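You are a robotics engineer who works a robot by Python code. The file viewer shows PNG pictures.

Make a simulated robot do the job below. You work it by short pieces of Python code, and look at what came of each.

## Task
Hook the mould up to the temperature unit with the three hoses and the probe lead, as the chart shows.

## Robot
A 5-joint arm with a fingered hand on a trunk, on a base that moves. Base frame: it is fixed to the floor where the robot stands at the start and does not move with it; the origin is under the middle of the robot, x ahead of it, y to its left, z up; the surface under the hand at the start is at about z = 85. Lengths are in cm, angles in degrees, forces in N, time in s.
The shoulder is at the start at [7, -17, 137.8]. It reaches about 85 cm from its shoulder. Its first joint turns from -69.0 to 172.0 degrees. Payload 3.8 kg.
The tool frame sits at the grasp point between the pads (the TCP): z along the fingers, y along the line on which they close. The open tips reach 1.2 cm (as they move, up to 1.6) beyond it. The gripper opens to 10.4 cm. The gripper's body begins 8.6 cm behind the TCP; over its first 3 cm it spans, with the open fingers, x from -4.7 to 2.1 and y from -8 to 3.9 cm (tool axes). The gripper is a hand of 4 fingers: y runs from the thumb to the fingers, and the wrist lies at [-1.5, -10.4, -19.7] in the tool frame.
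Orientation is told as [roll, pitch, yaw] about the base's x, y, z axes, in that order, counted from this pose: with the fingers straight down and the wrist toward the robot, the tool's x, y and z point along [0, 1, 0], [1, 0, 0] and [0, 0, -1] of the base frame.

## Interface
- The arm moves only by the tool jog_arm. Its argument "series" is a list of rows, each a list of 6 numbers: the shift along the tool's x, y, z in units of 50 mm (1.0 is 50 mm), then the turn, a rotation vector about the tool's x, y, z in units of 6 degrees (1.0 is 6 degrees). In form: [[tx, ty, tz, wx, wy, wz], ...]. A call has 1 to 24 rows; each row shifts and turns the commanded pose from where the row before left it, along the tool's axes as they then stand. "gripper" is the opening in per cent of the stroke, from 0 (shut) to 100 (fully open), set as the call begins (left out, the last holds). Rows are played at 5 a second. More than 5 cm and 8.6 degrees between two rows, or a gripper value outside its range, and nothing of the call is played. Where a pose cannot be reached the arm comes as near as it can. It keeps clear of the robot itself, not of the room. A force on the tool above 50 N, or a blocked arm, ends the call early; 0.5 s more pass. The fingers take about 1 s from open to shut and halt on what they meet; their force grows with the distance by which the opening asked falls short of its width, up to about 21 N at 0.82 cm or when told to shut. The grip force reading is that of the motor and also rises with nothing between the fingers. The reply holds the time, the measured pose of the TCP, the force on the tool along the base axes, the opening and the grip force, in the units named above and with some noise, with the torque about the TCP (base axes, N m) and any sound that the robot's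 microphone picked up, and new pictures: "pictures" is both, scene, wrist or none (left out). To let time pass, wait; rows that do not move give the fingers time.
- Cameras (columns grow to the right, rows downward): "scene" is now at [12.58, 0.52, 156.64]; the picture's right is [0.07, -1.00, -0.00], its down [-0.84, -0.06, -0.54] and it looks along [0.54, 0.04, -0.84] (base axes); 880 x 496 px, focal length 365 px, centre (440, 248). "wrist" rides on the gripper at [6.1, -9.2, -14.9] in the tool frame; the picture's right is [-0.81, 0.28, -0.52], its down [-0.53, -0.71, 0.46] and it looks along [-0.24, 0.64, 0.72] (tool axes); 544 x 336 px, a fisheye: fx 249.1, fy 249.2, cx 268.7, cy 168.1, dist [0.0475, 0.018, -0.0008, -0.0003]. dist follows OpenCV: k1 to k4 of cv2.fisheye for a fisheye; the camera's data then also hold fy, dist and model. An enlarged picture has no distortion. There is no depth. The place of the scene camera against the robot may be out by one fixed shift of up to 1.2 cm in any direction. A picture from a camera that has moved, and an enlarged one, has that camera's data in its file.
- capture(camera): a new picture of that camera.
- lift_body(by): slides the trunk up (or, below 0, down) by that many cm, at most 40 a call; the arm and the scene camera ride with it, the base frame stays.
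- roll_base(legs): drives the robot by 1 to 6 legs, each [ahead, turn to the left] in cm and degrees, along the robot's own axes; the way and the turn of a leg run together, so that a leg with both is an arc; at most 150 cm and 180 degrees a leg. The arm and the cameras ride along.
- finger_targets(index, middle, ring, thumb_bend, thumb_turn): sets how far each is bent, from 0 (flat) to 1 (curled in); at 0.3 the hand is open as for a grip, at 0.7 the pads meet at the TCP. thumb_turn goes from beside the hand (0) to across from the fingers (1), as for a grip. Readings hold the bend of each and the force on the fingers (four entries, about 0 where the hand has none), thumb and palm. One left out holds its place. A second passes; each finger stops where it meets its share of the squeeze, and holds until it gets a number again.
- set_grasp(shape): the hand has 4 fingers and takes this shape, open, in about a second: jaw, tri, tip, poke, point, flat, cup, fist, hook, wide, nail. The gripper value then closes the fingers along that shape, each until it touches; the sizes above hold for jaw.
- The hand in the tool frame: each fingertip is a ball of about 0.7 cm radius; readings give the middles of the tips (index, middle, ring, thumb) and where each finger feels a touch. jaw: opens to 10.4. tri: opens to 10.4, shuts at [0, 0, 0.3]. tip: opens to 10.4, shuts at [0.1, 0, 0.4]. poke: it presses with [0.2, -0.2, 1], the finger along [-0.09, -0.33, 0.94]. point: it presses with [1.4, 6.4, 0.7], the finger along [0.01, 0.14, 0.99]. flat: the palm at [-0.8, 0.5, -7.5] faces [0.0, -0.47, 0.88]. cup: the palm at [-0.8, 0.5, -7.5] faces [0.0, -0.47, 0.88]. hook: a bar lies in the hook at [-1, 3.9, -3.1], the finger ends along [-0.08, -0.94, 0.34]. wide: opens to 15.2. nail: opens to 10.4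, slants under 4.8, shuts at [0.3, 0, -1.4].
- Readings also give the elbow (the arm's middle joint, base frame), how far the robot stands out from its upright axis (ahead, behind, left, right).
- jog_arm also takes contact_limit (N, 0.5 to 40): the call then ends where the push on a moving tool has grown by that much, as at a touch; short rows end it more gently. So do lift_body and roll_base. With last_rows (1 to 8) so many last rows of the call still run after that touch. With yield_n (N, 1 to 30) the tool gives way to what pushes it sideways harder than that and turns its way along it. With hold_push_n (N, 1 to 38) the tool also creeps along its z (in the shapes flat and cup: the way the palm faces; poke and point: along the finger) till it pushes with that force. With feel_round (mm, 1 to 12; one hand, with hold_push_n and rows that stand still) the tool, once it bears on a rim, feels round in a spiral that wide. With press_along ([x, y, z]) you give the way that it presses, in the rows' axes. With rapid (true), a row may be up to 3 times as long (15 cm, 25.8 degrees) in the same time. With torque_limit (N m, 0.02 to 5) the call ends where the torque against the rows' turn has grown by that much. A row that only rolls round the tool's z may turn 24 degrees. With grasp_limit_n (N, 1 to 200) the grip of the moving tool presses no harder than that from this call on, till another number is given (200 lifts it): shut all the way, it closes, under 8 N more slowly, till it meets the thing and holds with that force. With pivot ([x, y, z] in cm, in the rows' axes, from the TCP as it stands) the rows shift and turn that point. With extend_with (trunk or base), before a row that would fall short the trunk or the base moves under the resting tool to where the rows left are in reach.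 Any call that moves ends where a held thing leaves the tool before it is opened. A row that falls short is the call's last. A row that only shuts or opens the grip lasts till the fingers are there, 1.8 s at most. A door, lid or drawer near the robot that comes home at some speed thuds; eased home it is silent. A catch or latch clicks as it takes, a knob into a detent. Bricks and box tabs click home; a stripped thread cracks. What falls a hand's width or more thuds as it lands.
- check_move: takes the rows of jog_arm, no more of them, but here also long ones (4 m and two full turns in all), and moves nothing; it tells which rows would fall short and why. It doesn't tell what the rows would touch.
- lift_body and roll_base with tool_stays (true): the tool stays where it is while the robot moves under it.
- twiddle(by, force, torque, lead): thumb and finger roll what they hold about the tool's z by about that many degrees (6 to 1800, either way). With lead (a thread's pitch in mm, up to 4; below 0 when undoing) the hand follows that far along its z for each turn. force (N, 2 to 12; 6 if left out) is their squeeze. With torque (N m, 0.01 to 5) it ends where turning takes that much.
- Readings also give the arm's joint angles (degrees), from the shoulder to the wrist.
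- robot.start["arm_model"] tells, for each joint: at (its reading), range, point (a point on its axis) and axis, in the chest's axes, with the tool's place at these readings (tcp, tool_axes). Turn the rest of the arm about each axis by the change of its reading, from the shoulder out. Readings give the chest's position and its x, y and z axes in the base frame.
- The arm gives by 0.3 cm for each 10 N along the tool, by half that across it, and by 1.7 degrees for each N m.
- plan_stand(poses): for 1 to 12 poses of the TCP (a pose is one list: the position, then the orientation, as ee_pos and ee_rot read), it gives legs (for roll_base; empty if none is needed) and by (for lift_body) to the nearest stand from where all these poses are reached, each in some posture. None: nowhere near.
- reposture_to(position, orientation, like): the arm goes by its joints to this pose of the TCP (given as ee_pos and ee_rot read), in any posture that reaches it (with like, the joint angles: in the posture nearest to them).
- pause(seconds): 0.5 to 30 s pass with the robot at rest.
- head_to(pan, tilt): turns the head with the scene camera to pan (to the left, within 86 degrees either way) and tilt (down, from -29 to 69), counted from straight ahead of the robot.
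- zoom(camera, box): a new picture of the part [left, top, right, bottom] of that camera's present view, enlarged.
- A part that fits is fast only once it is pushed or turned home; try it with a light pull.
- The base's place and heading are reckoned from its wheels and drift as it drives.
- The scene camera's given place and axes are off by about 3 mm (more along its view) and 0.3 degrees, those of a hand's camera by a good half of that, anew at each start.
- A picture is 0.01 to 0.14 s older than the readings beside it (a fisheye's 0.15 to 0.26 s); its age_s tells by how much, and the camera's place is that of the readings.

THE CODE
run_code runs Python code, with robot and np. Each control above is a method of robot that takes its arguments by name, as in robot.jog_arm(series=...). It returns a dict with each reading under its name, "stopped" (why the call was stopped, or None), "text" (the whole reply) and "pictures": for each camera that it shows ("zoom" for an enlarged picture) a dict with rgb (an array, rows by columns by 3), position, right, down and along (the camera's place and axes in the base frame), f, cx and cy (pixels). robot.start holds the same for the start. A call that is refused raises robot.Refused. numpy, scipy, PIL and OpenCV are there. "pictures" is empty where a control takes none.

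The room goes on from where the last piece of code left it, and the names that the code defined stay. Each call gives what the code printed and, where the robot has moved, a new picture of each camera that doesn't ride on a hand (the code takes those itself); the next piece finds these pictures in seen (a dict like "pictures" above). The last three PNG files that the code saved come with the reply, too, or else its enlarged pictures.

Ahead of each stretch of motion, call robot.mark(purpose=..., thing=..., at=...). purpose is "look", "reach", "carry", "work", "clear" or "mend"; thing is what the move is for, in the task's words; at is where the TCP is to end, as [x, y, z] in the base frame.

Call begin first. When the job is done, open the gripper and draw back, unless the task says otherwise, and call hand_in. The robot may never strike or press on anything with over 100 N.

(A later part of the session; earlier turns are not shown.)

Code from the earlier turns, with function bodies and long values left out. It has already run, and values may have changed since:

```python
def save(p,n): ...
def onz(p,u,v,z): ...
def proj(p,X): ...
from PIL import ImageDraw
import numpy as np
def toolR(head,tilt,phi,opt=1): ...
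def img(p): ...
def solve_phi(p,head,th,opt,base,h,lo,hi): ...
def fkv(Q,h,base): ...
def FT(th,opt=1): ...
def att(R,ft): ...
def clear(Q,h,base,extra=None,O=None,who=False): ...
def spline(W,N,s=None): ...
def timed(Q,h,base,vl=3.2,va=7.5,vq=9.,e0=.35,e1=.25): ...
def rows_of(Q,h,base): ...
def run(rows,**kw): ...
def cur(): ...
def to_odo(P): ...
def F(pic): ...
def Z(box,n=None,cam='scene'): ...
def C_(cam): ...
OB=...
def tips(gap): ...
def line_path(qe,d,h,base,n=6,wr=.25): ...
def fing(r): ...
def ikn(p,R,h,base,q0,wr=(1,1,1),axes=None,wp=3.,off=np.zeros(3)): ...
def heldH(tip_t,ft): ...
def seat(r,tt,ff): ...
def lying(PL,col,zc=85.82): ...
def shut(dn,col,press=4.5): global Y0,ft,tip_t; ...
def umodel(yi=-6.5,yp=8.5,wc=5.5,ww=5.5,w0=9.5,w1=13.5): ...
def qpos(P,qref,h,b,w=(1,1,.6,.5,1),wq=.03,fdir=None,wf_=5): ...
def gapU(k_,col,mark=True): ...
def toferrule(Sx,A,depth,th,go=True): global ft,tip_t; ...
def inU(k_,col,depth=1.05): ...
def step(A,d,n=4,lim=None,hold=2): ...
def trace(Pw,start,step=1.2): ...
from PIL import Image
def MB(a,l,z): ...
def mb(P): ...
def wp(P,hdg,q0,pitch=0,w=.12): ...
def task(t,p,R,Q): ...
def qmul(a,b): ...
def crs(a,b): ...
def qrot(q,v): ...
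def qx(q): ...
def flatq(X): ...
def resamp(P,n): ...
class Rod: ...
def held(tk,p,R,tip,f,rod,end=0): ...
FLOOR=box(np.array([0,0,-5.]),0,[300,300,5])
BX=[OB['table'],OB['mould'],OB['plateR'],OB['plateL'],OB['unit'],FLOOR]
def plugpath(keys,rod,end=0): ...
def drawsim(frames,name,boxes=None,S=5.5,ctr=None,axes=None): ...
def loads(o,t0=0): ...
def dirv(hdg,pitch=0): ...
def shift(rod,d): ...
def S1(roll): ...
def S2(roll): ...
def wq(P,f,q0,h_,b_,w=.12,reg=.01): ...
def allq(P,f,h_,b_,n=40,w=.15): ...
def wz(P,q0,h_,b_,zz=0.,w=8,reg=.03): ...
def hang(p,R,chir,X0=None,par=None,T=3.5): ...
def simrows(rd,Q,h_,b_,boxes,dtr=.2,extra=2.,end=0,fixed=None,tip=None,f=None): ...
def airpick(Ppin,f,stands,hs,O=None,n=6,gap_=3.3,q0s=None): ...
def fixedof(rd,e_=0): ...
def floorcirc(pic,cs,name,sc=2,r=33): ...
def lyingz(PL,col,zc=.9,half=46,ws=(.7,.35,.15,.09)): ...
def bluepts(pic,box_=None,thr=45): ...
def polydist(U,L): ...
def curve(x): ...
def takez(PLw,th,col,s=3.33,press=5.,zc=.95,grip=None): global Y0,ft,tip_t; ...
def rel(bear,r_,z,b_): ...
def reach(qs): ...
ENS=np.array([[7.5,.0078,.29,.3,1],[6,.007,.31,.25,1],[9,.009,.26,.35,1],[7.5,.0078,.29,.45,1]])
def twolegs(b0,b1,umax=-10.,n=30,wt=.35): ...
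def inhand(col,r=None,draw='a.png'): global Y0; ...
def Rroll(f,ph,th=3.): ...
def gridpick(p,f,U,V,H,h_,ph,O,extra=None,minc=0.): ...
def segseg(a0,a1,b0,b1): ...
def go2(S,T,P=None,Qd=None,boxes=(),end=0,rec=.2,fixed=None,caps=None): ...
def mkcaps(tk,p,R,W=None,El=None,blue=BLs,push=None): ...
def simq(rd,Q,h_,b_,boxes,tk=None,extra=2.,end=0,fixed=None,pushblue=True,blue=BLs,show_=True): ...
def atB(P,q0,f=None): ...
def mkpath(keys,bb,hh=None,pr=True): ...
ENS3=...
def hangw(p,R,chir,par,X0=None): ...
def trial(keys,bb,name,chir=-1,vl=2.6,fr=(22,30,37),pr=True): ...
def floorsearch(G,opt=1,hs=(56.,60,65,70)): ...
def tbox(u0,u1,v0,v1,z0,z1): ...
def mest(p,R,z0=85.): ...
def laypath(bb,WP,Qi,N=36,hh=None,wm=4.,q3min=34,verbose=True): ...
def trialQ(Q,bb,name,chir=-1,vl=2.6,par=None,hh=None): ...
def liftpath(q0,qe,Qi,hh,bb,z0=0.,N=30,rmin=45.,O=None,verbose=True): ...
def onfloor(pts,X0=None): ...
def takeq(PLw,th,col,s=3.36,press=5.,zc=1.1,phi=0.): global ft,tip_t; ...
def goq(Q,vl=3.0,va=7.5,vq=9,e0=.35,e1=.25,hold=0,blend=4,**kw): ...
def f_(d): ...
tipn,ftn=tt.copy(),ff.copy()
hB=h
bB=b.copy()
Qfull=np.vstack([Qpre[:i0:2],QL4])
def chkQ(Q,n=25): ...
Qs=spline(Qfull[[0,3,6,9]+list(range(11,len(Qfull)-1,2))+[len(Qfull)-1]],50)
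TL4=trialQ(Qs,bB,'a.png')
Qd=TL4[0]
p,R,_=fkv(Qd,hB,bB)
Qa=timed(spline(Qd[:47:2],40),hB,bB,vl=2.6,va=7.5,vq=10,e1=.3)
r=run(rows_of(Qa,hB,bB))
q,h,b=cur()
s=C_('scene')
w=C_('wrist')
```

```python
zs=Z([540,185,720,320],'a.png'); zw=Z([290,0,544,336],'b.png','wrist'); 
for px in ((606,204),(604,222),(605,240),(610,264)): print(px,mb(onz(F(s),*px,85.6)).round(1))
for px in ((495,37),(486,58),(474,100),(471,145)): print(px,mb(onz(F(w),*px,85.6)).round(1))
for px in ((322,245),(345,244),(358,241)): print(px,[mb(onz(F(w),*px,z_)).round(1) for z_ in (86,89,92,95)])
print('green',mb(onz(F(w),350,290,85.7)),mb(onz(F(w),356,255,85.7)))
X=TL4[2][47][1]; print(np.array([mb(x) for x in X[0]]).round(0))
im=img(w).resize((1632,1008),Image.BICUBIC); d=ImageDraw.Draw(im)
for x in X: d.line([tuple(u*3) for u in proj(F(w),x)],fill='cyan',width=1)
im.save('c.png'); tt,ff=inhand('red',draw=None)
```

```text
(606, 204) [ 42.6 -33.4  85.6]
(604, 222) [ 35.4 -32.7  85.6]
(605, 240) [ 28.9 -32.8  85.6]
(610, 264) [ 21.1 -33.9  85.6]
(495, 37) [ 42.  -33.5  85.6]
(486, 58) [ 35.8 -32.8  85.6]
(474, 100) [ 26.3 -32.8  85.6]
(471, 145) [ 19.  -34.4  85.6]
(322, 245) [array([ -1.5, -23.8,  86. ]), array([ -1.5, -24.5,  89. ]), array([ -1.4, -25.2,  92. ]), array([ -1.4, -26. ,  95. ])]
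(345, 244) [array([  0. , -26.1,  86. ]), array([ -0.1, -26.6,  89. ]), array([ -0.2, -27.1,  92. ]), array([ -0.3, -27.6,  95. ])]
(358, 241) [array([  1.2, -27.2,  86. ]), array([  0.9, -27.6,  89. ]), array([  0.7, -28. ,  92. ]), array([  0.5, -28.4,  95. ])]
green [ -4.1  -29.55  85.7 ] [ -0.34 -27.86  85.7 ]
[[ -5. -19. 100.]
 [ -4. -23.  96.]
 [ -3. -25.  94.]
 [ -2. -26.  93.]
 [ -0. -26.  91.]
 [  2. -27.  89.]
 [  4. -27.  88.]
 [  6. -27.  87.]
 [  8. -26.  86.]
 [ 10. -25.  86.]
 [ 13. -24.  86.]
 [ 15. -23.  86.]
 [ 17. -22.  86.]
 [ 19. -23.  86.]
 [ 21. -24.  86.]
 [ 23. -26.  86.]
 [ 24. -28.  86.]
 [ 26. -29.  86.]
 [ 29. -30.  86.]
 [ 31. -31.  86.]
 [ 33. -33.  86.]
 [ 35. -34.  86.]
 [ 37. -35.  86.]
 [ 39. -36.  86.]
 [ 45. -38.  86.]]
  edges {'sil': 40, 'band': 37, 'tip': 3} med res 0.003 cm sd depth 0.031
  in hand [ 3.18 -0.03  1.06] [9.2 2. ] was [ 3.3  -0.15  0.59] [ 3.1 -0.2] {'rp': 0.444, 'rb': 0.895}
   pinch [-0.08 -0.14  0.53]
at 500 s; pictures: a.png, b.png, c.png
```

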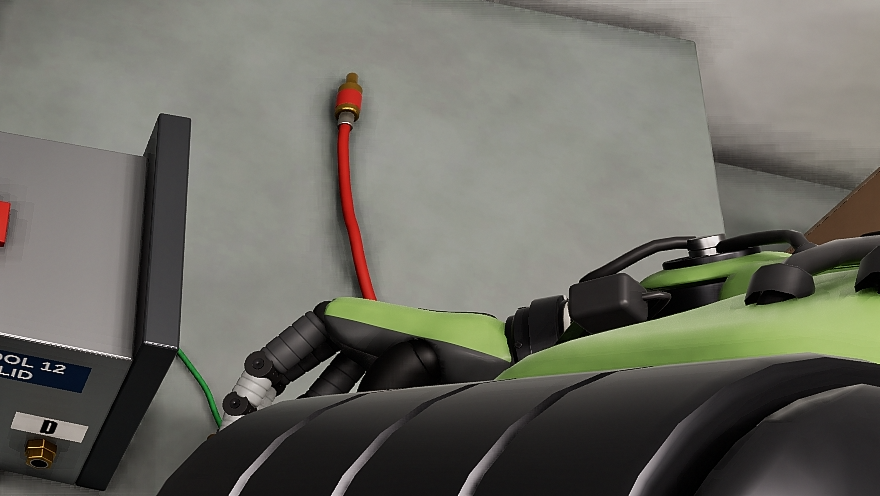

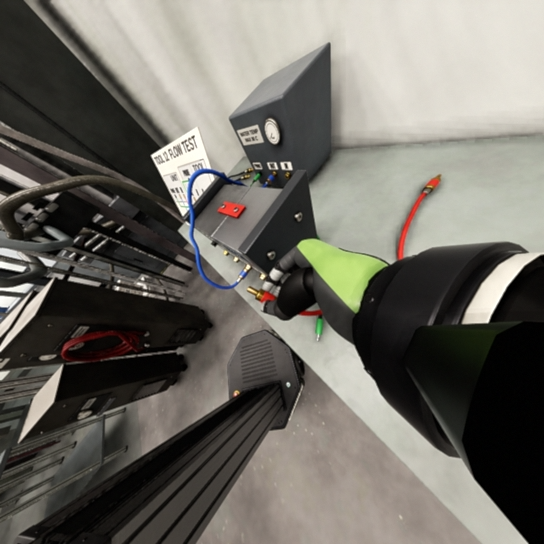

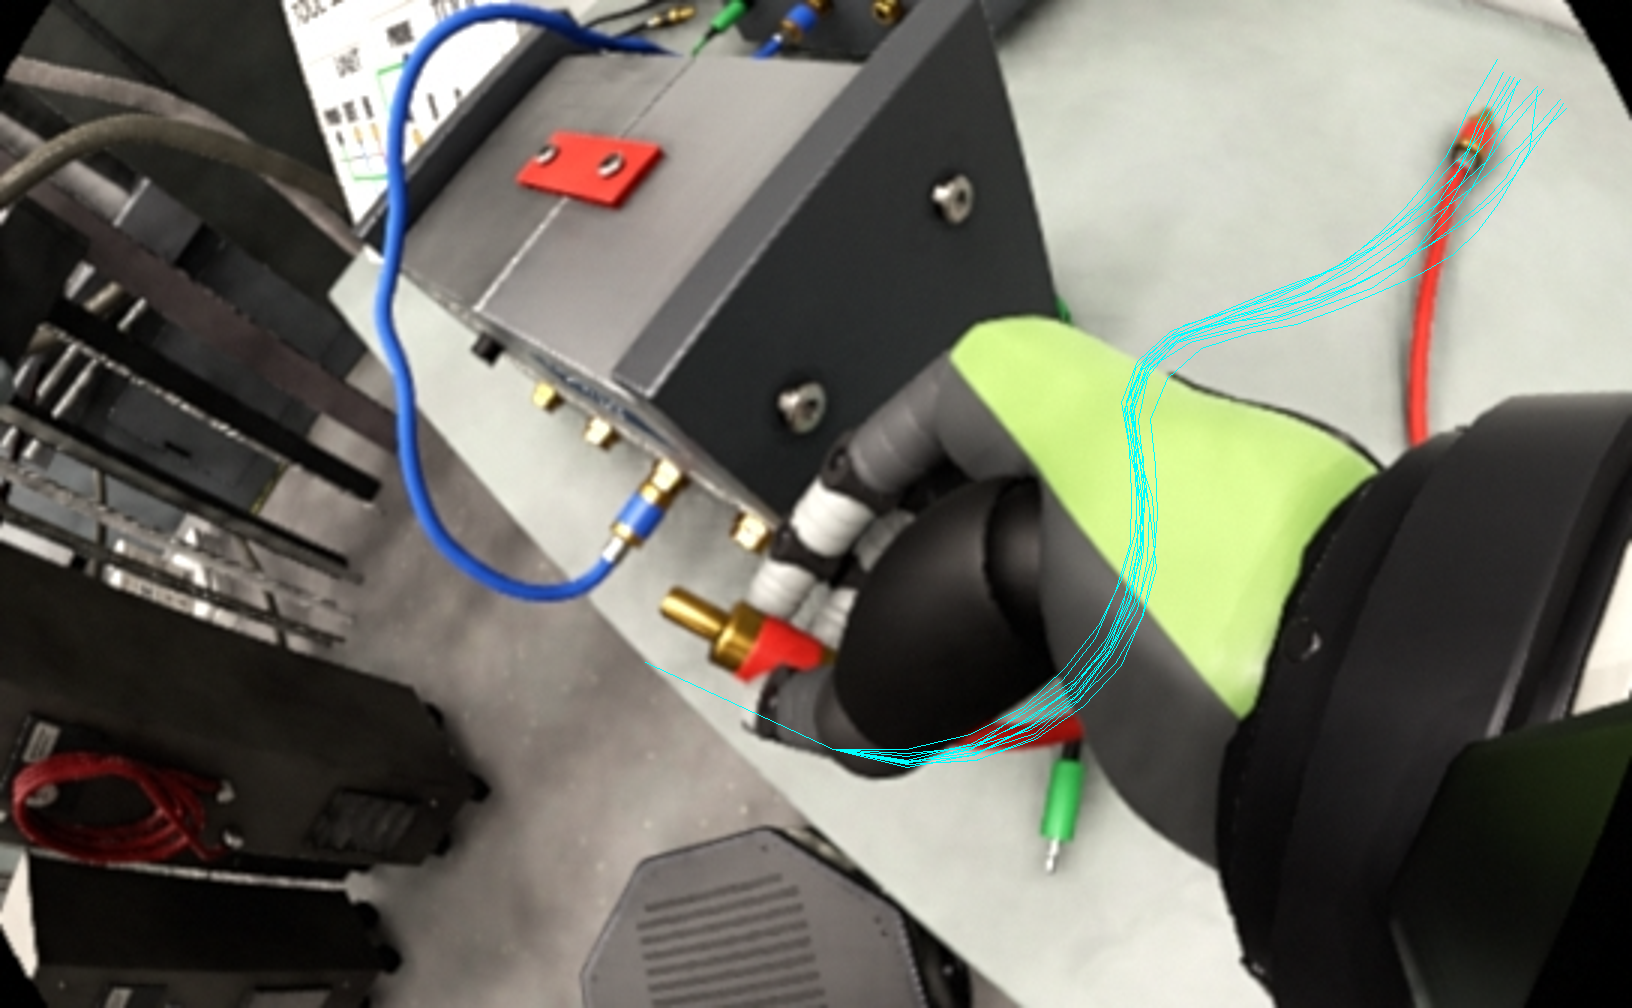

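```python
Qexe=Qa.copy()
def hangr(p,R,rolls,par,scale=None):
    """hanging hose whose rest shape is rolled about the held plug's axis, one roll for each member"""
    rd=hang(p,R,-1,par=par,T=.25); n=rd.q0c.shape[-1]; a=-2*np.arctan2(rd.q0c[3],rd.q0c[0])
    if scale is not None: a=a*np.array(scale)[:,None]
    ro=np.radians(rolls)[:,None]; rd.q0c=np.stack([np.cos(a/2),0*a,np.sin(ro)*np.sin(a/2),-np.cos(ro)*np.sin(a/2)]); tk=np.array([0,1.]); 
    rd2=hang(p,R,-1,par=par,T=2.5); rd2.q0c=rd.q0c; P_,Q_=held(tk,np.repeat(p[None],2,0),np.repeat(R[None],2,0),tipn,ftn,rd2)
    for k in range(14): rd2.go(.25,P_,Q_,boxes=[FLOOR]); rd2.v*=.3
    rd2.v*=0; rd2.t=0; return rd2
rolls=np.arange(0,360,30.); p0,R0_,_=fkv(Qexe[0],hB,bB); rdR=hangr(p0,R0_,rolls,np.repeat(ENS[:1],12,0))
rdR2,oR,MR=simq(rdR,Qexe,hB,bB,BX+[OB['pC']],extra=2.)
obs=np.array([MB(42,-33.5,85.9),MB(35.8,-32.8,85.7),MB(26.3,-32.8,85.6),MB(19,-34.4,85.6)])
X=oR[-1][1]
for j,x in enumerate(X): print(rolls[j],[np.round(mb(x[i]),0).tolist() for i in (4,8,10,12,14,16,20,23)])
drawsim([oR[i] for i in (22,30,38)]+[oR[-1]],'a.png',ctr=(18,-28,97),S=5.5)
```

```text
pitch min [-0.2 -0.3 -0.3 -0.4 -0.4 -0.4 -0.3 -0.3 -0.3 -0.3 -0.3 -0.2] max [1.6 1.2 1.2 1.2 1.2 1.3 1.4 1.4 1.5 1.5 1.5 1.5] last [ 0.1  0.3  0.2  0.2 -0.4 -0.4 -0.3 -0.2 -0.   0.1  0.1  0.1] | yaw max [1.7 1.7 1.9 1.8 1.8 1.7 1.8 1.6 1.7 1.8 1.8 1.7] last [-1.5 -1.3 -1.2 -1.4 -1.4 -1.4 -1.4 -1.3 -1.4 -1.4 -1.5 -1.5]
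  other plug [((39, -35, 86), 11, 0), ((39, -30, 86), 18, 0), ((38, -29, 86), 24, 0), ((43, -31, 86), -7, 0), ((42, -34, 86), 16, 0), ((42, -34, 86), 17, 0), ((42, -35, 86), 18, 0), ((41, -35, 86), 16, 0), ((40, -35, 86), 13, 0), ((39, -35, 86), 11, 0), ((39, -34, 86), 10, 0), ((39, -34, 86), 11, 0)]
0.0 [[1.0, -27.0, 92.0], [9.0, -26.0, 87.0], [13.0, -23.0, 86.0], [17.0, -21.0, 86.0], [21.0, -24.0, 86.0], [24.0, -28.0, 86.0], [32.0, -33.0, 86.0], [39.0, -35.0, 86.0]]
30.0 [[1.0, -28.0, 92.0], [8.0, -32.0, 88.0], [12.0, -35.0, 88.0], [15.0, -38.0, 87.0], [19.0, -36.0, 86.0], [23.0, -33.0, 86.0], [32.0, -30.0, 86.0], [39.0, -30.0, 86.0]]
60.0 [[1.0, -28.0, 92.0], [7.0, -33.0, 87.0], [11.0, -36.0, 87.0], [14.0, -39.0, 86.0], [18.0, -37.0, 86.0], [22.0, -34.0, 86.0], [31.0, -30.0, 86.0], [38.0, -29.0, 86.0]]
90.0 [[1.0, -27.0, 92.0], [10.0, -27.0, 89.0], [15.0, -28.0, 88.0], [19.0, -28.0, 86.0], [23.0, -25.0, 86.0], [28.0, -24.0, 87.0], [37.0, -27.0, 86.0], [43.0, -31.0, 86.0]]
120.0 [[2.0, -28.0, 93.0], [11.0, -29.0, 89.0], [15.0, -28.0, 87.0], [18.0, -26.0, 86.0], [22.0, -26.0, 87.0], [26.0, -29.0, 88.0], [35.0, -32.0, 86.0], [42.0, -34.0, 86.0]]
150.0 [[2.0, -28.0, 93.0], [11.0, -29.0, 89.0], [15.0, -27.0, 87.0], [18.0, -25.0, 86.0], [23.0, -26.0, 87.0], [26.0, -29.0, 87.0], [35.0, -33.0, 86.0], [42.0, -34.0, 86.0]]
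180.0 [[2.0, -28.0, 93.0], [10.0, -28.0, 88.0], [14.0, -26.0, 86.0], [18.0, -24.0, 86.0], [22.0, -26.0, 86.0], [26.0, -30.0, 86.0], [35.0, -34.0, 86.0], [42.0, -35.0, 86.0]]
210.0 [[1.0, -28.0, 92.0], [10.0, -28.0, 88.0], [14.0, -25.0, 86.0], [18.0, -23.0, 86.0], [22.0, -26.0, 86.0], [25.0, -29.0, 86.0], [34.0, -34.0, 86.0], [41.0, -35.0, 86.0]]
240.0 [[1.0, -27.0, 92.0], [10.0, -27.0, 87.0], [13.0, -24.0, 86.0], [18.0, -22.0, 86.0], [21.0, -25.0, 86.0], [25.0, -28.0, 86.0], [33.0, -33.0, 86.0], [40.0, -35.0, 86.0]]
270.0 [[1.0, -27.0, 92.0], [9.0, -26.0, 87.0], [13.0, -23.0, 86.0], [17.0, -21.0, 86.0], [21.0, -24.0, 86.0], [24.0, -28.0, 86.0], [32.0, -33.0, 86.0], [39.0, -35.0, 86.0]]
300.0 [[1.0, -27.0, 92.0], [9.0, -26.0, 87.0], [13.0, -23.0, 86.0], [17.0, -21.0, 86.0], [21.0, -24.0, 86.0], [24.0, -27.0, 86.0], [32.0, -32.0, 86.0], [39.0, -34.0, 86.0]]
330.0 [[1.0, -27.0, 92.0], [9.0, -26.0, 87.0], [13.0, -23.0, 86.0], [17.0, -21.0, 86.0], [21.0, -24.0, 86.0], [24.0, -27.0, 86.0], [32.0, -32.0, 86.0], [39.0, -34.0, 86.0]]
at 500 s; pictures: a.png
```

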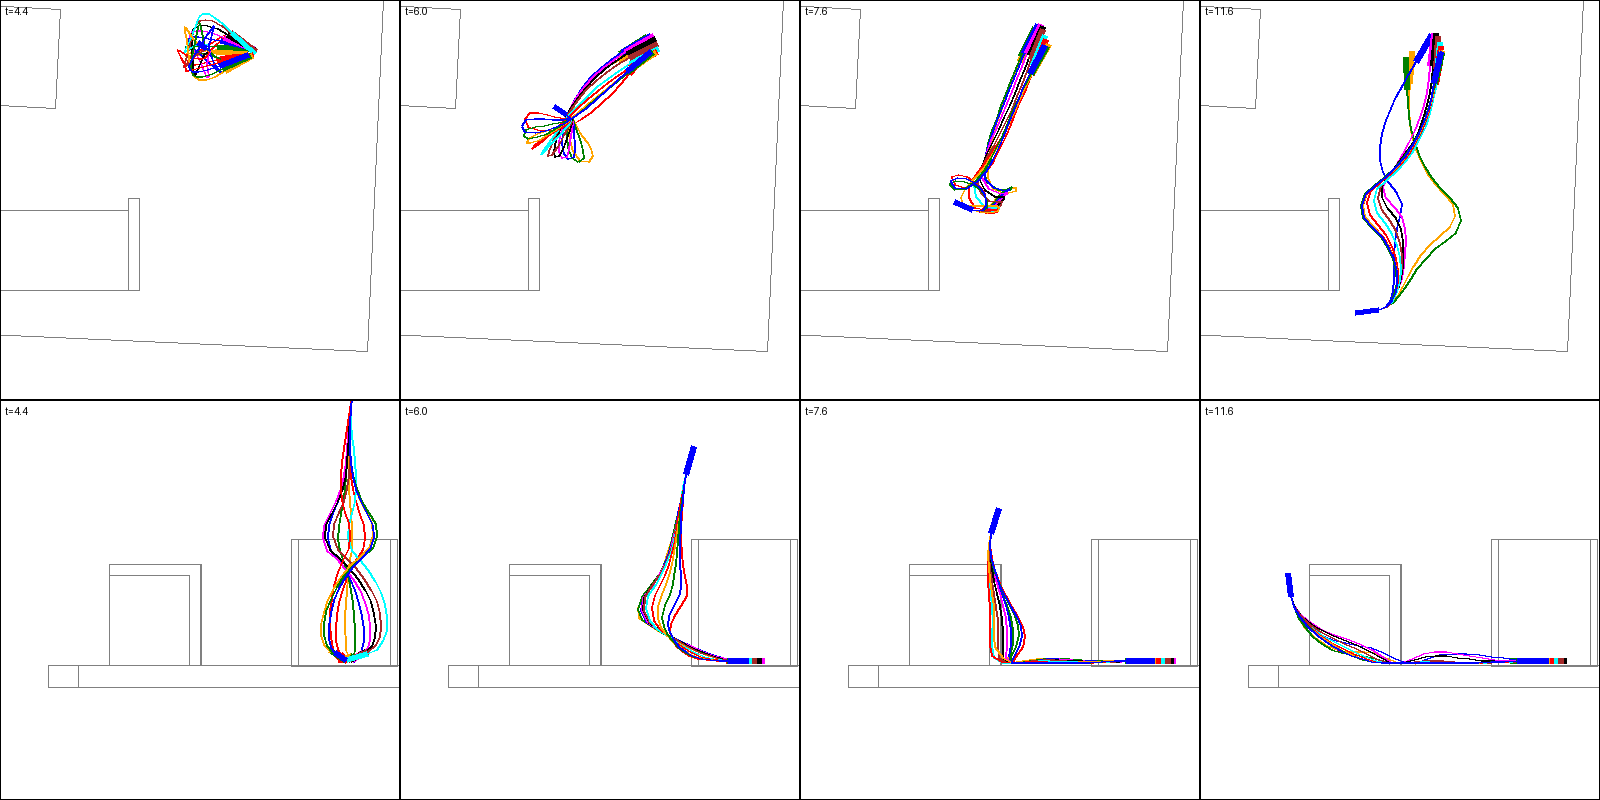

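```python
parK=np.array([[EI,w_,pw,mu,gj] for EI,w_,pw,mu,gj in ENS3]); rollsK=np.array([40,45,50,55,35,45,50,40,55,45,50,40.])
rdK=hangr(p0,R0_,rollsK,parK); rdK2,oK,MK=simq(rdK,Qexe,hB,bB,BX+[OB['pC']],extra=1.5)
X=oK[-1][1]; print([np.round(mb(x[12]),0).tolist() for x in X])
Qrest=timed(spline(Qd[46::2].tolist()+[Qd[-1].tolist()],30),hB,bB,vl=2.6,va=7.5,vq=10,e1=.2)
rdK3,oK3,MK3=simq(rdK2,Qrest,hB,bB,BX+[OB['pC']],extra=3.)
drawsim([oK[-1],oK3[8],oK3[15],oK3[-1]],'a.png',ctr=(10,-22,92),S=5.5)
```

```text
pitch min [-0.2 -0.3 -0.5 -0.4 -0.2 -0.3 -0.3 -0.3 -0.6 -0.3 -0.4 -0.4] max [1.  1.1 1.2 1.2 1.1 1.2 1.2 1.1 1.1 1.2 1.1 1.2] last [0.4 0.3 0.2 0.3 0.3 0.3 0.2 0.3 0.1 0.3 0.2 0.2] | yaw max [1.7 1.6 1.8 1.7 1.4 1.9 2.1 1.7 2.5 2.1 2.2 2. ] last [-0.9 -1.  -1.1 -1.2 -1.1 -1.3 -1.3 -1.2 -1.4 -1.3 -1.4 -1.6]
  other plug [((38, -29, 86), 26, 0), ((37, -29, 86), 27, 0), ((35, -28, 86), 34, 0), ((38, -29, 86), 29, 0), ((39, -30, 86), 21, 0), ((39, -29, 86), 24, 0), ((39, -29, 86), 25, 0), ((40, -30, 86), 19, 0), ((39, -30, 86), 24, 0), ((41, -31, 86), 17, 0), ((40, -30, 86), 21, 0), ((42, -31, 86), 18, 0)]
[[14.0, -39.0, 86.0], [13.0, -39.0, 86.0], [13.0, -41.0, 87.0], [14.0, -39.0, 86.0], [15.0, -38.0, 86.0], [15.0, -39.0, 86.0], [15.0, -39.0, 86.0], [15.0, -37.0, 86.0], [15.0, -39.0, 86.0], [16.0, -37.0, 86.0], [15.0, -38.0, 86.0], [16.0, -37.0, 86.0]]
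  pitch min [ 0.1  0.1  0.   0.1  0.1  0.1  0.1  0.  -0.1  0.  -0.1 -0.1] max [1.4 1.5 1.7 1.7 1.4 1.6 1.6 1.4 1.5 1.3 1.5 1.5] last [1.4 1.5 1.6 1.6 1.4 1.6 1.6 1.4 1.4 1.3 1.4 1.5] | yaw max [1.9 2.1 2.5 2.6 2.1 2.6 2.6 2.3 2.9 2.8 2.7 3. ] last [-1.  -1.1 -1.5 -1.4 -1.1 -1.4 -1.4 -1.2 -1.7 -1.4 -1.5 -1.6]
  other plug [((17, -23, 86), 0, 0), ((17, -22, 86), 0, 0), ((14, -21, 86), 4, 0), ((17, -23, 86), 0, 0), ((18, -23, 86), -2, 0), ((18, -23, 86), -1, 0), ((17, -23, 86), -1, 0), ((19, -23, 86), -3, 0), ((17, -23, 86), 0, 0), ((20, -24, 86), -4, 0), ((19, -23, 86), -3, 0), ((19, -24, 86), -2, 0)]
at 500 s; pictures: a.png
```

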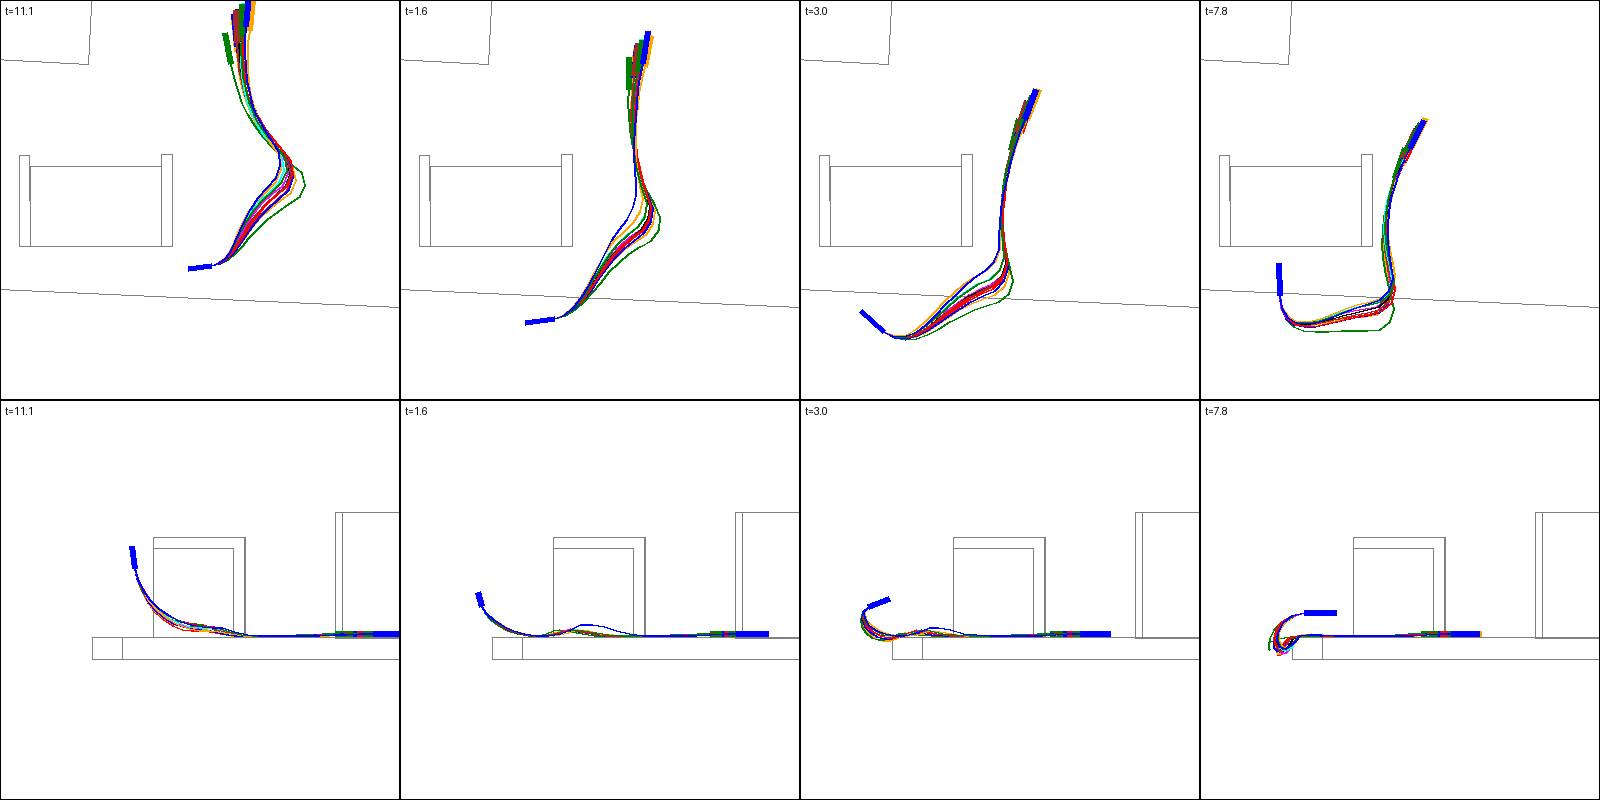

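```python
q,h,b=cur(); Ox={k:v for k,v in OB.items() if k not in('table','apron')}
for a_,l_ in ((-3.5,-20),(-3.5,-23),(-3,-25),(0,-23),(3,-24),(3,-34),(-2,-35)):
    P_=MB(a_,l_,86.25); row=[]
    for hg in range(60,200,10):
        for s_ in solve_phi(P_,hg,3,1,b,h,-12,12):
            if s_['marg']>3: row.append((hg,round(float(s_['phi']),1),s_['q'].round(0).tolist(),round(float(clear(s_['q'],h,b,tips(3),O=Ox)),1)))
    print((a_,l_)); [print('   ',x) for x in row]
```

```text
(-3.5, -20)
    (60, 5.2, [-33.0, 34.0, 96.0, -75.0, 123.0], 4.3)
    (70, 6.6, [-36.0, 36.0, 97.0, -68.0, 117.0], 4.0)
    (80, 7.5, [-38.0, 37.0, 97.0, -61.0, 110.0], 3.4)
    (90, 8.1, [-40.0, 39.0, 97.0, -54.0, 104.0], 2.8)
    (100, 8.3, [-42.0, 41.0, 96.0, -47.0, 97.0], 2.2)
    (110, 8.0, [-44.0, 42.0, 95.0, -40.0, 90.0], 1.7)
    (120, 7.3, [-45.0, 43.0, 94.0, -32.0, 83.0], 1.0)
    (130, 6.0, [-46.0, 44.0, 92.0, -25.0, 75.0], 0.6)
    (140, 4.0, [-47.0, 45.0, 90.0, -16.0, 67.0], 0.2)
    (150, 0.8, [-47.0, 45.0, 86.0, -6.0, 60.0], 0.3)
    (160, -4.5, [-47.0, 45.0, 81.0, 7.0, 51.0], 0.9)
(-3.5, -23)
    (60, 3.7, [-36.0, 36.0, 96.0, -72.0, 126.0], 4.5)
    (70, 5.5, [-39.0, 38.0, 96.0, -64.0, 120.0], 5.9)
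    (80, 6.9, [-42.0, 40.0, 96.0, -57.0, 114.0], 6.2)
    (90, 7.9, [-44.0, 42.0, 95.0, -49.0, 108.0], 5.7)
    (100, 8.5, [-46.0, 43.0, 94.0, -42.0, 101.0], 5.1)
    (110, 8.6, [-47.0, 45.0, 93.0, -35.0, 94.0], 4.5)
    (120, 8.2, [-48.0, 46.0, 91.0, -28.0, 86.0], 3.9)
    (130, 7.2, [-49.0, 47.0, 90.0, -20.0, 78.0], 3.3)
    (140, 5.4, [-50.0, 47.0, 87.0, -12.0, 70.0], 2.9)
    (150, 2.5, [-50.0, 47.0, 84.0, -3.0, 62.0], 2.5)
    (160, -2.6, [-49.0, 47.0, 78.0, 10.0, 53.0], 2.4)
(-3, -25)
    (60, 2.4, [-38.0, 38.0, 94.0, -70.0, 127.0], 4.1)
    (70, 4.6, [-41.0, 40.0, 95.0, -62.0, 122.0], 5.4)
    (80, 6.3, [-44.0, 42.0, 94.0, -54.0, 116.0], 6.7)
    (90, 7.6, [-46.0, 44.0, 94.0, -46.0, 110.0], 7.5)
    (100, 8.4, [-48.0, 45.0, 92.0, -38.0, 103.0], 6.9)
    (110, 8.7, [-49.0, 47.0, 91.0, -31.0, 96.0], 6.3)
    (120, 8.4, [-50.0, 48.0, 89.0, -24.0, 88.0], 5.7)
    (130, 7.6, [-51.0, 48.0, 87.0, -17.0, 80.0], 5.1)
    (140, 5.9, [-51.0, 49.0, 84.0, -9.0, 72.0], 4.6)
    (150, 3.0, [-51.0, 49.0, 81.0, 1.0, 63.0], 4.2)
    (160, -2.1, [-50.0, 48.0, 75.0, 13.0, 54.0], 4.0)
(0, -23)
    (60, 1.3, [-31.0, 37.0, 91.0, -72.0, 123.0], 1.4)
    (70, 3.0, [-35.0, 39.0, 92.0, -64.0, 118.0], 2.9)
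    (80, 4.3, [-38.0, 41.0, 92.0, -56.0, 112.0], 4.1)
    (90, 5.3, [-40.0, 43.0, 91.0, -48.0, 106.0], 4.6)
    (100, 5.8, [-42.0, 45.0, 90.0, -41.0, 100.0], 4.8)
    (110, 5.9, [-44.0, 46.0, 89.0, -33.0, 93.0], 4.2)
    (120, 5.5, [-45.0, 47.0, 87.0, -25.0, 86.0], 3.7)
    (130, 4.4, [-46.0, 48.0, 85.0, -17.0, 78.0], 3.1)
    (140, 2.4, [-46.0, 48.0, 82.0, -8.0, 70.0], 2.5)
    (150, -1.0, [-46.0, 48.0, 77.0, 3.0, 62.0], 2.1)
    (160, -7.2, [-44.0, 46.0, 70.0, 18.0, 52.0], 1.9)
(3, -24)
    (60, -0.9, [-28.0, 39.0, 86.0, -70.0, 122.0], -1.1)
    (70, 0.7, [-32.0, 41.0, 87.0, -62.0, 117.0], 0.4)
    (80, 2.1, [-35.0, 43.0, 87.0, -54.0, 112.0], 1.7)
    (90, 3.1, [-38.0, 44.0, 87.0, -46.0, 106.0], 3.0)
    (100, 3.7, [-40.0, 46.0, 85.0, -38.0, 100.0], 4.2)
    (110, 3.8, [-42.0, 47.0, 84.0, -30.0, 93.0], 5.2)
    (120, 3.4, [-43.0, 48.0, 82.0, -21.0, 86.0], 4.7)
    (130, 2.2, [-43.0, 49.0, 79.0, -12.0, 78.0], 4.2)
    (140, -0.1, [-43.0, 49.0, 75.0, -3.0, 70.0], 3.6)
    (150, -4.1, [-42.0, 48.0, 70.0, 10.0, 61.0], 3.2)
(3, -34)
    (60, -4.8, [-38.0, 44.0, 80.0, -59.0, 130.0], 3.4)
    (70, -1.4, [-43.0, 47.0, 80.0, -49.0, 126.0], 5.0)
    (80, 1.5, [-46.0, 49.0, 79.0, -39.0, 121.0], 6.6)
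    (90, 3.9, [-48.0, 50.0, 77.0, -29.0, 115.0], 8.1)
    (100, 5.4, [-49.0, 51.0, 74.0, -20.0, 108.0], 9.6)
    (110, 6.0, [-49.0, 52.0, 71.0, -12.0, 100.0], 11.2)
    (120, 5.8, [-49.0, 52.0, 68.0, -4.0, 91.0], 13.0)
    (130, 4.5, [-48.0, 51.0, 64.0, 5.0, 82.0], 14.1)
    (140, 1.7, [-46.0, 50.0, 59.0, 15.0, 72.0], 13.5)
    (150, -4.2, [-42.0, 48.0, 49.0, 30.0, 61.0], 13.2)
(-2, -35)
    (60, -1.4, [-47.0, 44.0, 86.0, -58.0, 135.0], 7.0)
    (70, 2.7, [-51.0, 47.0, 86.0, -47.0, 131.0], 8.6)
    (80, 6.0, [-53.0, 49.0, 84.0, -37.0, 125.0], 10.1)
    (90, 8.5, [-55.0, 50.0, 82.0, -28.0, 119.0], 11.4)
    (100, 10.0, [-55.0, 51.0, 79.0, -20.0, 111.0], 12.8)
    (110, 10.7, [-56.0, 52.0, 77.0, -13.0, 103.0], 14.1)
    (120, 10.6, [-55.0, 52.0, 74.0, -6.0, 94.0], 14.4)
    (130, 9.7, [-55.0, 52.0, 71.0, 1.0, 85.0], 14.9)
    (140, 7.7, [-54.0, 51.0, 68.0, 9.0, 75.0], 14.4)
    (150, 4.0, [-52.0, 50.0, 62.0, 20.0, 65.0], 14.0)
    (160, -4.7, [-47.0, 46.0, 50.0, 38.0, 52.0], 13.5)
at 500 s; pictures: none, as the robot has not moved
```

```python
tip_t,ft=tt.copy(),ff.copy()
Ps=MB(-2.5,-22.7,86.25)
for hg in (148,150,152,154,156): print(hg,[(round(float(s_['phi']),1),s_['q'].round(0)) for s_ in solve_phi(Ps,hg,3,1,b,h,-12,12)])
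qs_=ikn(Ps,toolR(153,3,-.5,1),h,b,np.array([-48,47,82,1,60.])); print(qs_.round(1),att(fkv(qs_,h,b)[1],FT(3)))
Lq=line_path(qs_,[0,0,2.0],h,b); qm=qpos(MB(-2.5,-22.8,93.5),(q+Lq[0])/2,h,b); Qsd=spline([q,qm,Lq[0]],20); Qsd=timed(Qsd,h,b,vl=2.2,va=7.5,vq=9,e1=.4)
p,R,_=fkv(Qsd,h,b)
for i in range(len(Qsd)): print(i,Qsd[i].round(0),mb(p[i]).round(1),att(R[i],ft),clear(Qsd[i],h,b,heldH(tip_t,ft),who=True))
Qall_=np.vstack([Qsd,Lq[1:]]); rdK4,oK4,_=simq(rdK2,Qall_,hB,bB,BX+[OB['pC']],extra=1.)
rdK5=rdK4.copy(); oK5=go2(rdK5,2.,None,None,boxes=BX); print('released',[(np.round(mb(x[0]),0).tolist(),int(np.degrees(np.arctan2(*(x[0]-x[1])[1::-1])))) for x in oK5[-1][1]])
drawsim([oK[-1],oK4[6],oK4[-1],oK5[-1]],'a.png',ctr=(15,-25,92),S=5.5)
```

```text
148 [(2.1, array([-49.,  47.,  83.,  -4.,  64.]))]
150 [(1.4, array([-49.,  47.,  82.,  -2.,  62.]))]
152 [(0.6, array([-48.,  47.,  81.,   1.,  60.]))]
154 [(-0.3, array([-48.,  47.,  80.,   3.,  58.]))]
156 [(-1.4, array([-48.,  47.,  79.,   6.,  57.]))]
[-48.2  47.1  80.3   2.6  59. ] [153.1   0.2  -0.2]
0 [-59.  67.  69.  48. 125.] [ -2.  -22.3  99.6] [121.   38.5  27.4] {'mould': (5.3, (11,)), 'plateR': (3.3, (11,))}
1 [-59.  66.  70.  46. 121.] [ -2.1 -22.4  98.9] [124.3  37.2  24. ] {'mould': (5.2, (11,)), 'plateR': (3.3, (11,))}
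2 [-59.  65.  71.  43. 116.] [ -2.2 -22.5  97.7] [129.2  34.6  19.3] {'mould': (5.1, (11,)), 'plateR': (3.2, (11,))}
3 [-58.  64.  72.  38. 109.] [ -2.4 -22.6  96.3] [134.6  30.5  14. ] {'mould': (5.0, (11,)), 'plateR': (3.1, (11,))}
4 [-58.  62.  74.  33. 102.] [ -2.5 -22.7  94.8] [139.3  25.7   9.7] {'mould': (4.9, (11,)), 'plateR': (2.9, (11,))}
5 [-57.  61.  76.  28.  94.] [ -2.5 -22.8  93.4] [143.2  20.3   6.3] {'mould': (4.7, (11,)), 'plateR': (2.8, (11,))}
6 [-56.  59.  78.  22.  87.] [ -2.5 -22.8  91.9] [146.1  14.4   3.8] {'table': (5.3, (21,)), 'mould': (4.5, (11,)), 'plateR': (2.6, (11,))}
7 [-55.  57.  80.  16.  80.] [ -2.4 -22.8  90.6] [148.4   8.1   2.3] {'table': (4.0, (21,)), 'mould': (4.2, (11,)), 'plateR': (2.3, (11,))}
8 [-54.  55.  82.   9.  73.] [ -2.4 -22.8  89.5] [150.    2.6   1.7] {'table': (2.9, (21,)), 'mould': (4.0, (11,)), 'plateR': (2.1, (11,))}
9 [-53.  53.  84.   5.  68.] [ -2.4 -22.7  88.7] [151.3  -1.8   1.7] {'table': (2.1, (20,)), 'mould': (3.8, (11,)), 'plateR': (2.0, (11,)), 'sD': (5.8, (11,)), 'apron': (5.2, (20,))}
10 [-52.  52.  85.   1.  64.] [ -2.5 -22.7  88.2] [152.2  -5.    2. ] {'table': (1.6, (20,)), 'mould': (3.7, (11,)), 'plateR': (1.9, (11,)), 'sD': (5.6, (11,)), 'apron': (4.7, (20,))}
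  pitch min [0.2 0.2 0.3 0.3 0.2 0.3 0.3 0.2 0.2 0.2 0.3 0.2] max [0.7 0.8 0.9 0.9 0.7 0.9 0.9 0.7 0.8 0.7 0.8 0.8] last [0.2 0.3 0.4 0.3 0.2 0.3 0.3 0.2 0.3 0.2 0.3 0.3] | yaw max [0.8 0.9 1.  1.1 0.9 1.1 1.1 1.  1.3 1.1 1.2 1.4] last [-0.2 -0.3 -0.3 -0.3 -0.3 -0.4 -0.4 -0.4 -0.4 -0.4 -0.4 -0.4]
  other plug [((38, -29, 86), 35, 0), ((37, -29, 86), 37, 0), ((34, -28, 86), 46, 0), ((38, -29, 86), 38, 0), ((39, -29, 86), 28, 0), ((38, -29, 86), 32, 0), ((38, -28, 86), 32, 0), ((39, -29, 86), 25, 0), ((38, -30, 86), 34, 0), ((40, -30, 86), 16, 0), ((39, -29, 86), 26, 0), ((41, -30, 86), 22, 0)]
released [([-5.0, -20.0, 86.0], 158), ([-5.0, -20.0, 86.0], 158), ([-5.0, -20.0, 86.0], 156), ([-5.0, -20.0, 86.0], 158), ([-5.0, -21.0, 86.0], 163), ([-5.0, -21.0, 86.0], 161), ([-5.0, -21.0, 86.0], 161), ([-5.0, -21.0, 86.0], 164), ([-5.0, -21.0, 86.0], 160), ([-5.0, -21.0, 86.0], 163), ([-5.0, -21.0, 86.0], 164), ([-5.0, -21.0, 86.0], 164)]
at 500 s; pictures: a.png
```

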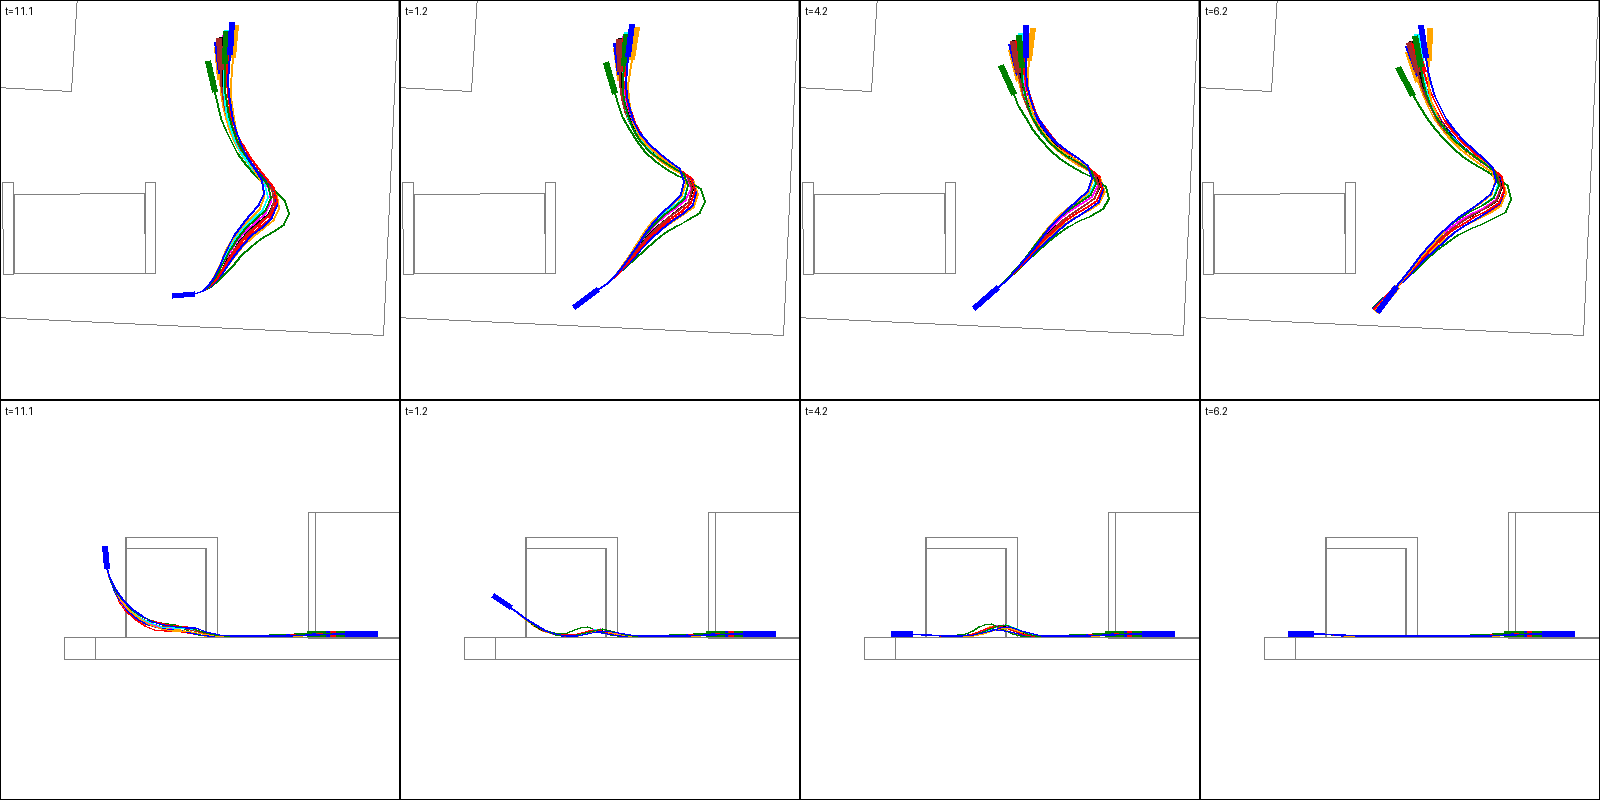

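```python
robot.mark(purpose='mend',thing='red hose plug (crept in the fingers; re-seat it on the table)',at=to_odo(Ps))
r=run(rows_of(Qsd,h,b)); fing(r); tt,ff=inhand('red',r,draw=None)
w=C_('wrist'); img(w).resize((1632,1008),Image.BICUBIC).save('w.png'); s=C_('scene'); zs=Z([520,185,720,335],'a.png')
```

```text
t 502.8 stop None pos [36.33, -25.71, 88.25] rot [4.3, 2.0, 70.7] F [-0.2, 0.8, -0.5] gap 1.16 gf 21.3 q [-52.3  52.5  84.5   1.1  64.8] base [-12.95 -36.56  82.62] h 147.32
    ['touch: [[0.63, 0.68, 0.37], [-1.1, 0.66, 0.41], -, [-0.2, -0.9, 0.39]]', "joints allow a turn about the tool's z of: [0.0, 0.0]"]
   tips [[0.74, 1.14, 0.28], [-1.0, 1.1, 0.36], [-2.53, -0.38, -6.54], [-0.07, -1.49, 0.32]] ff [8.9, 10.7, 0.1, 0.1, 19.2, 0.0] bend [0.69, 0.67, 1.0, 0.64, 1.0]
  edges {'sil': 40, 'band': 37, 'tip': 5} med res 0.003 cm sd depth 0.038
  in hand [ 3.17 -0.1   0.99] [7.8 0.7] was [ 3.18 -0.03  1.06] [9.2 2. ] {'rp': 0.439, 'rb': 0.897}
   pinch [-0.1  -0.14  0.54]
at 503 s; pictures: scene, w.png, a.png
```

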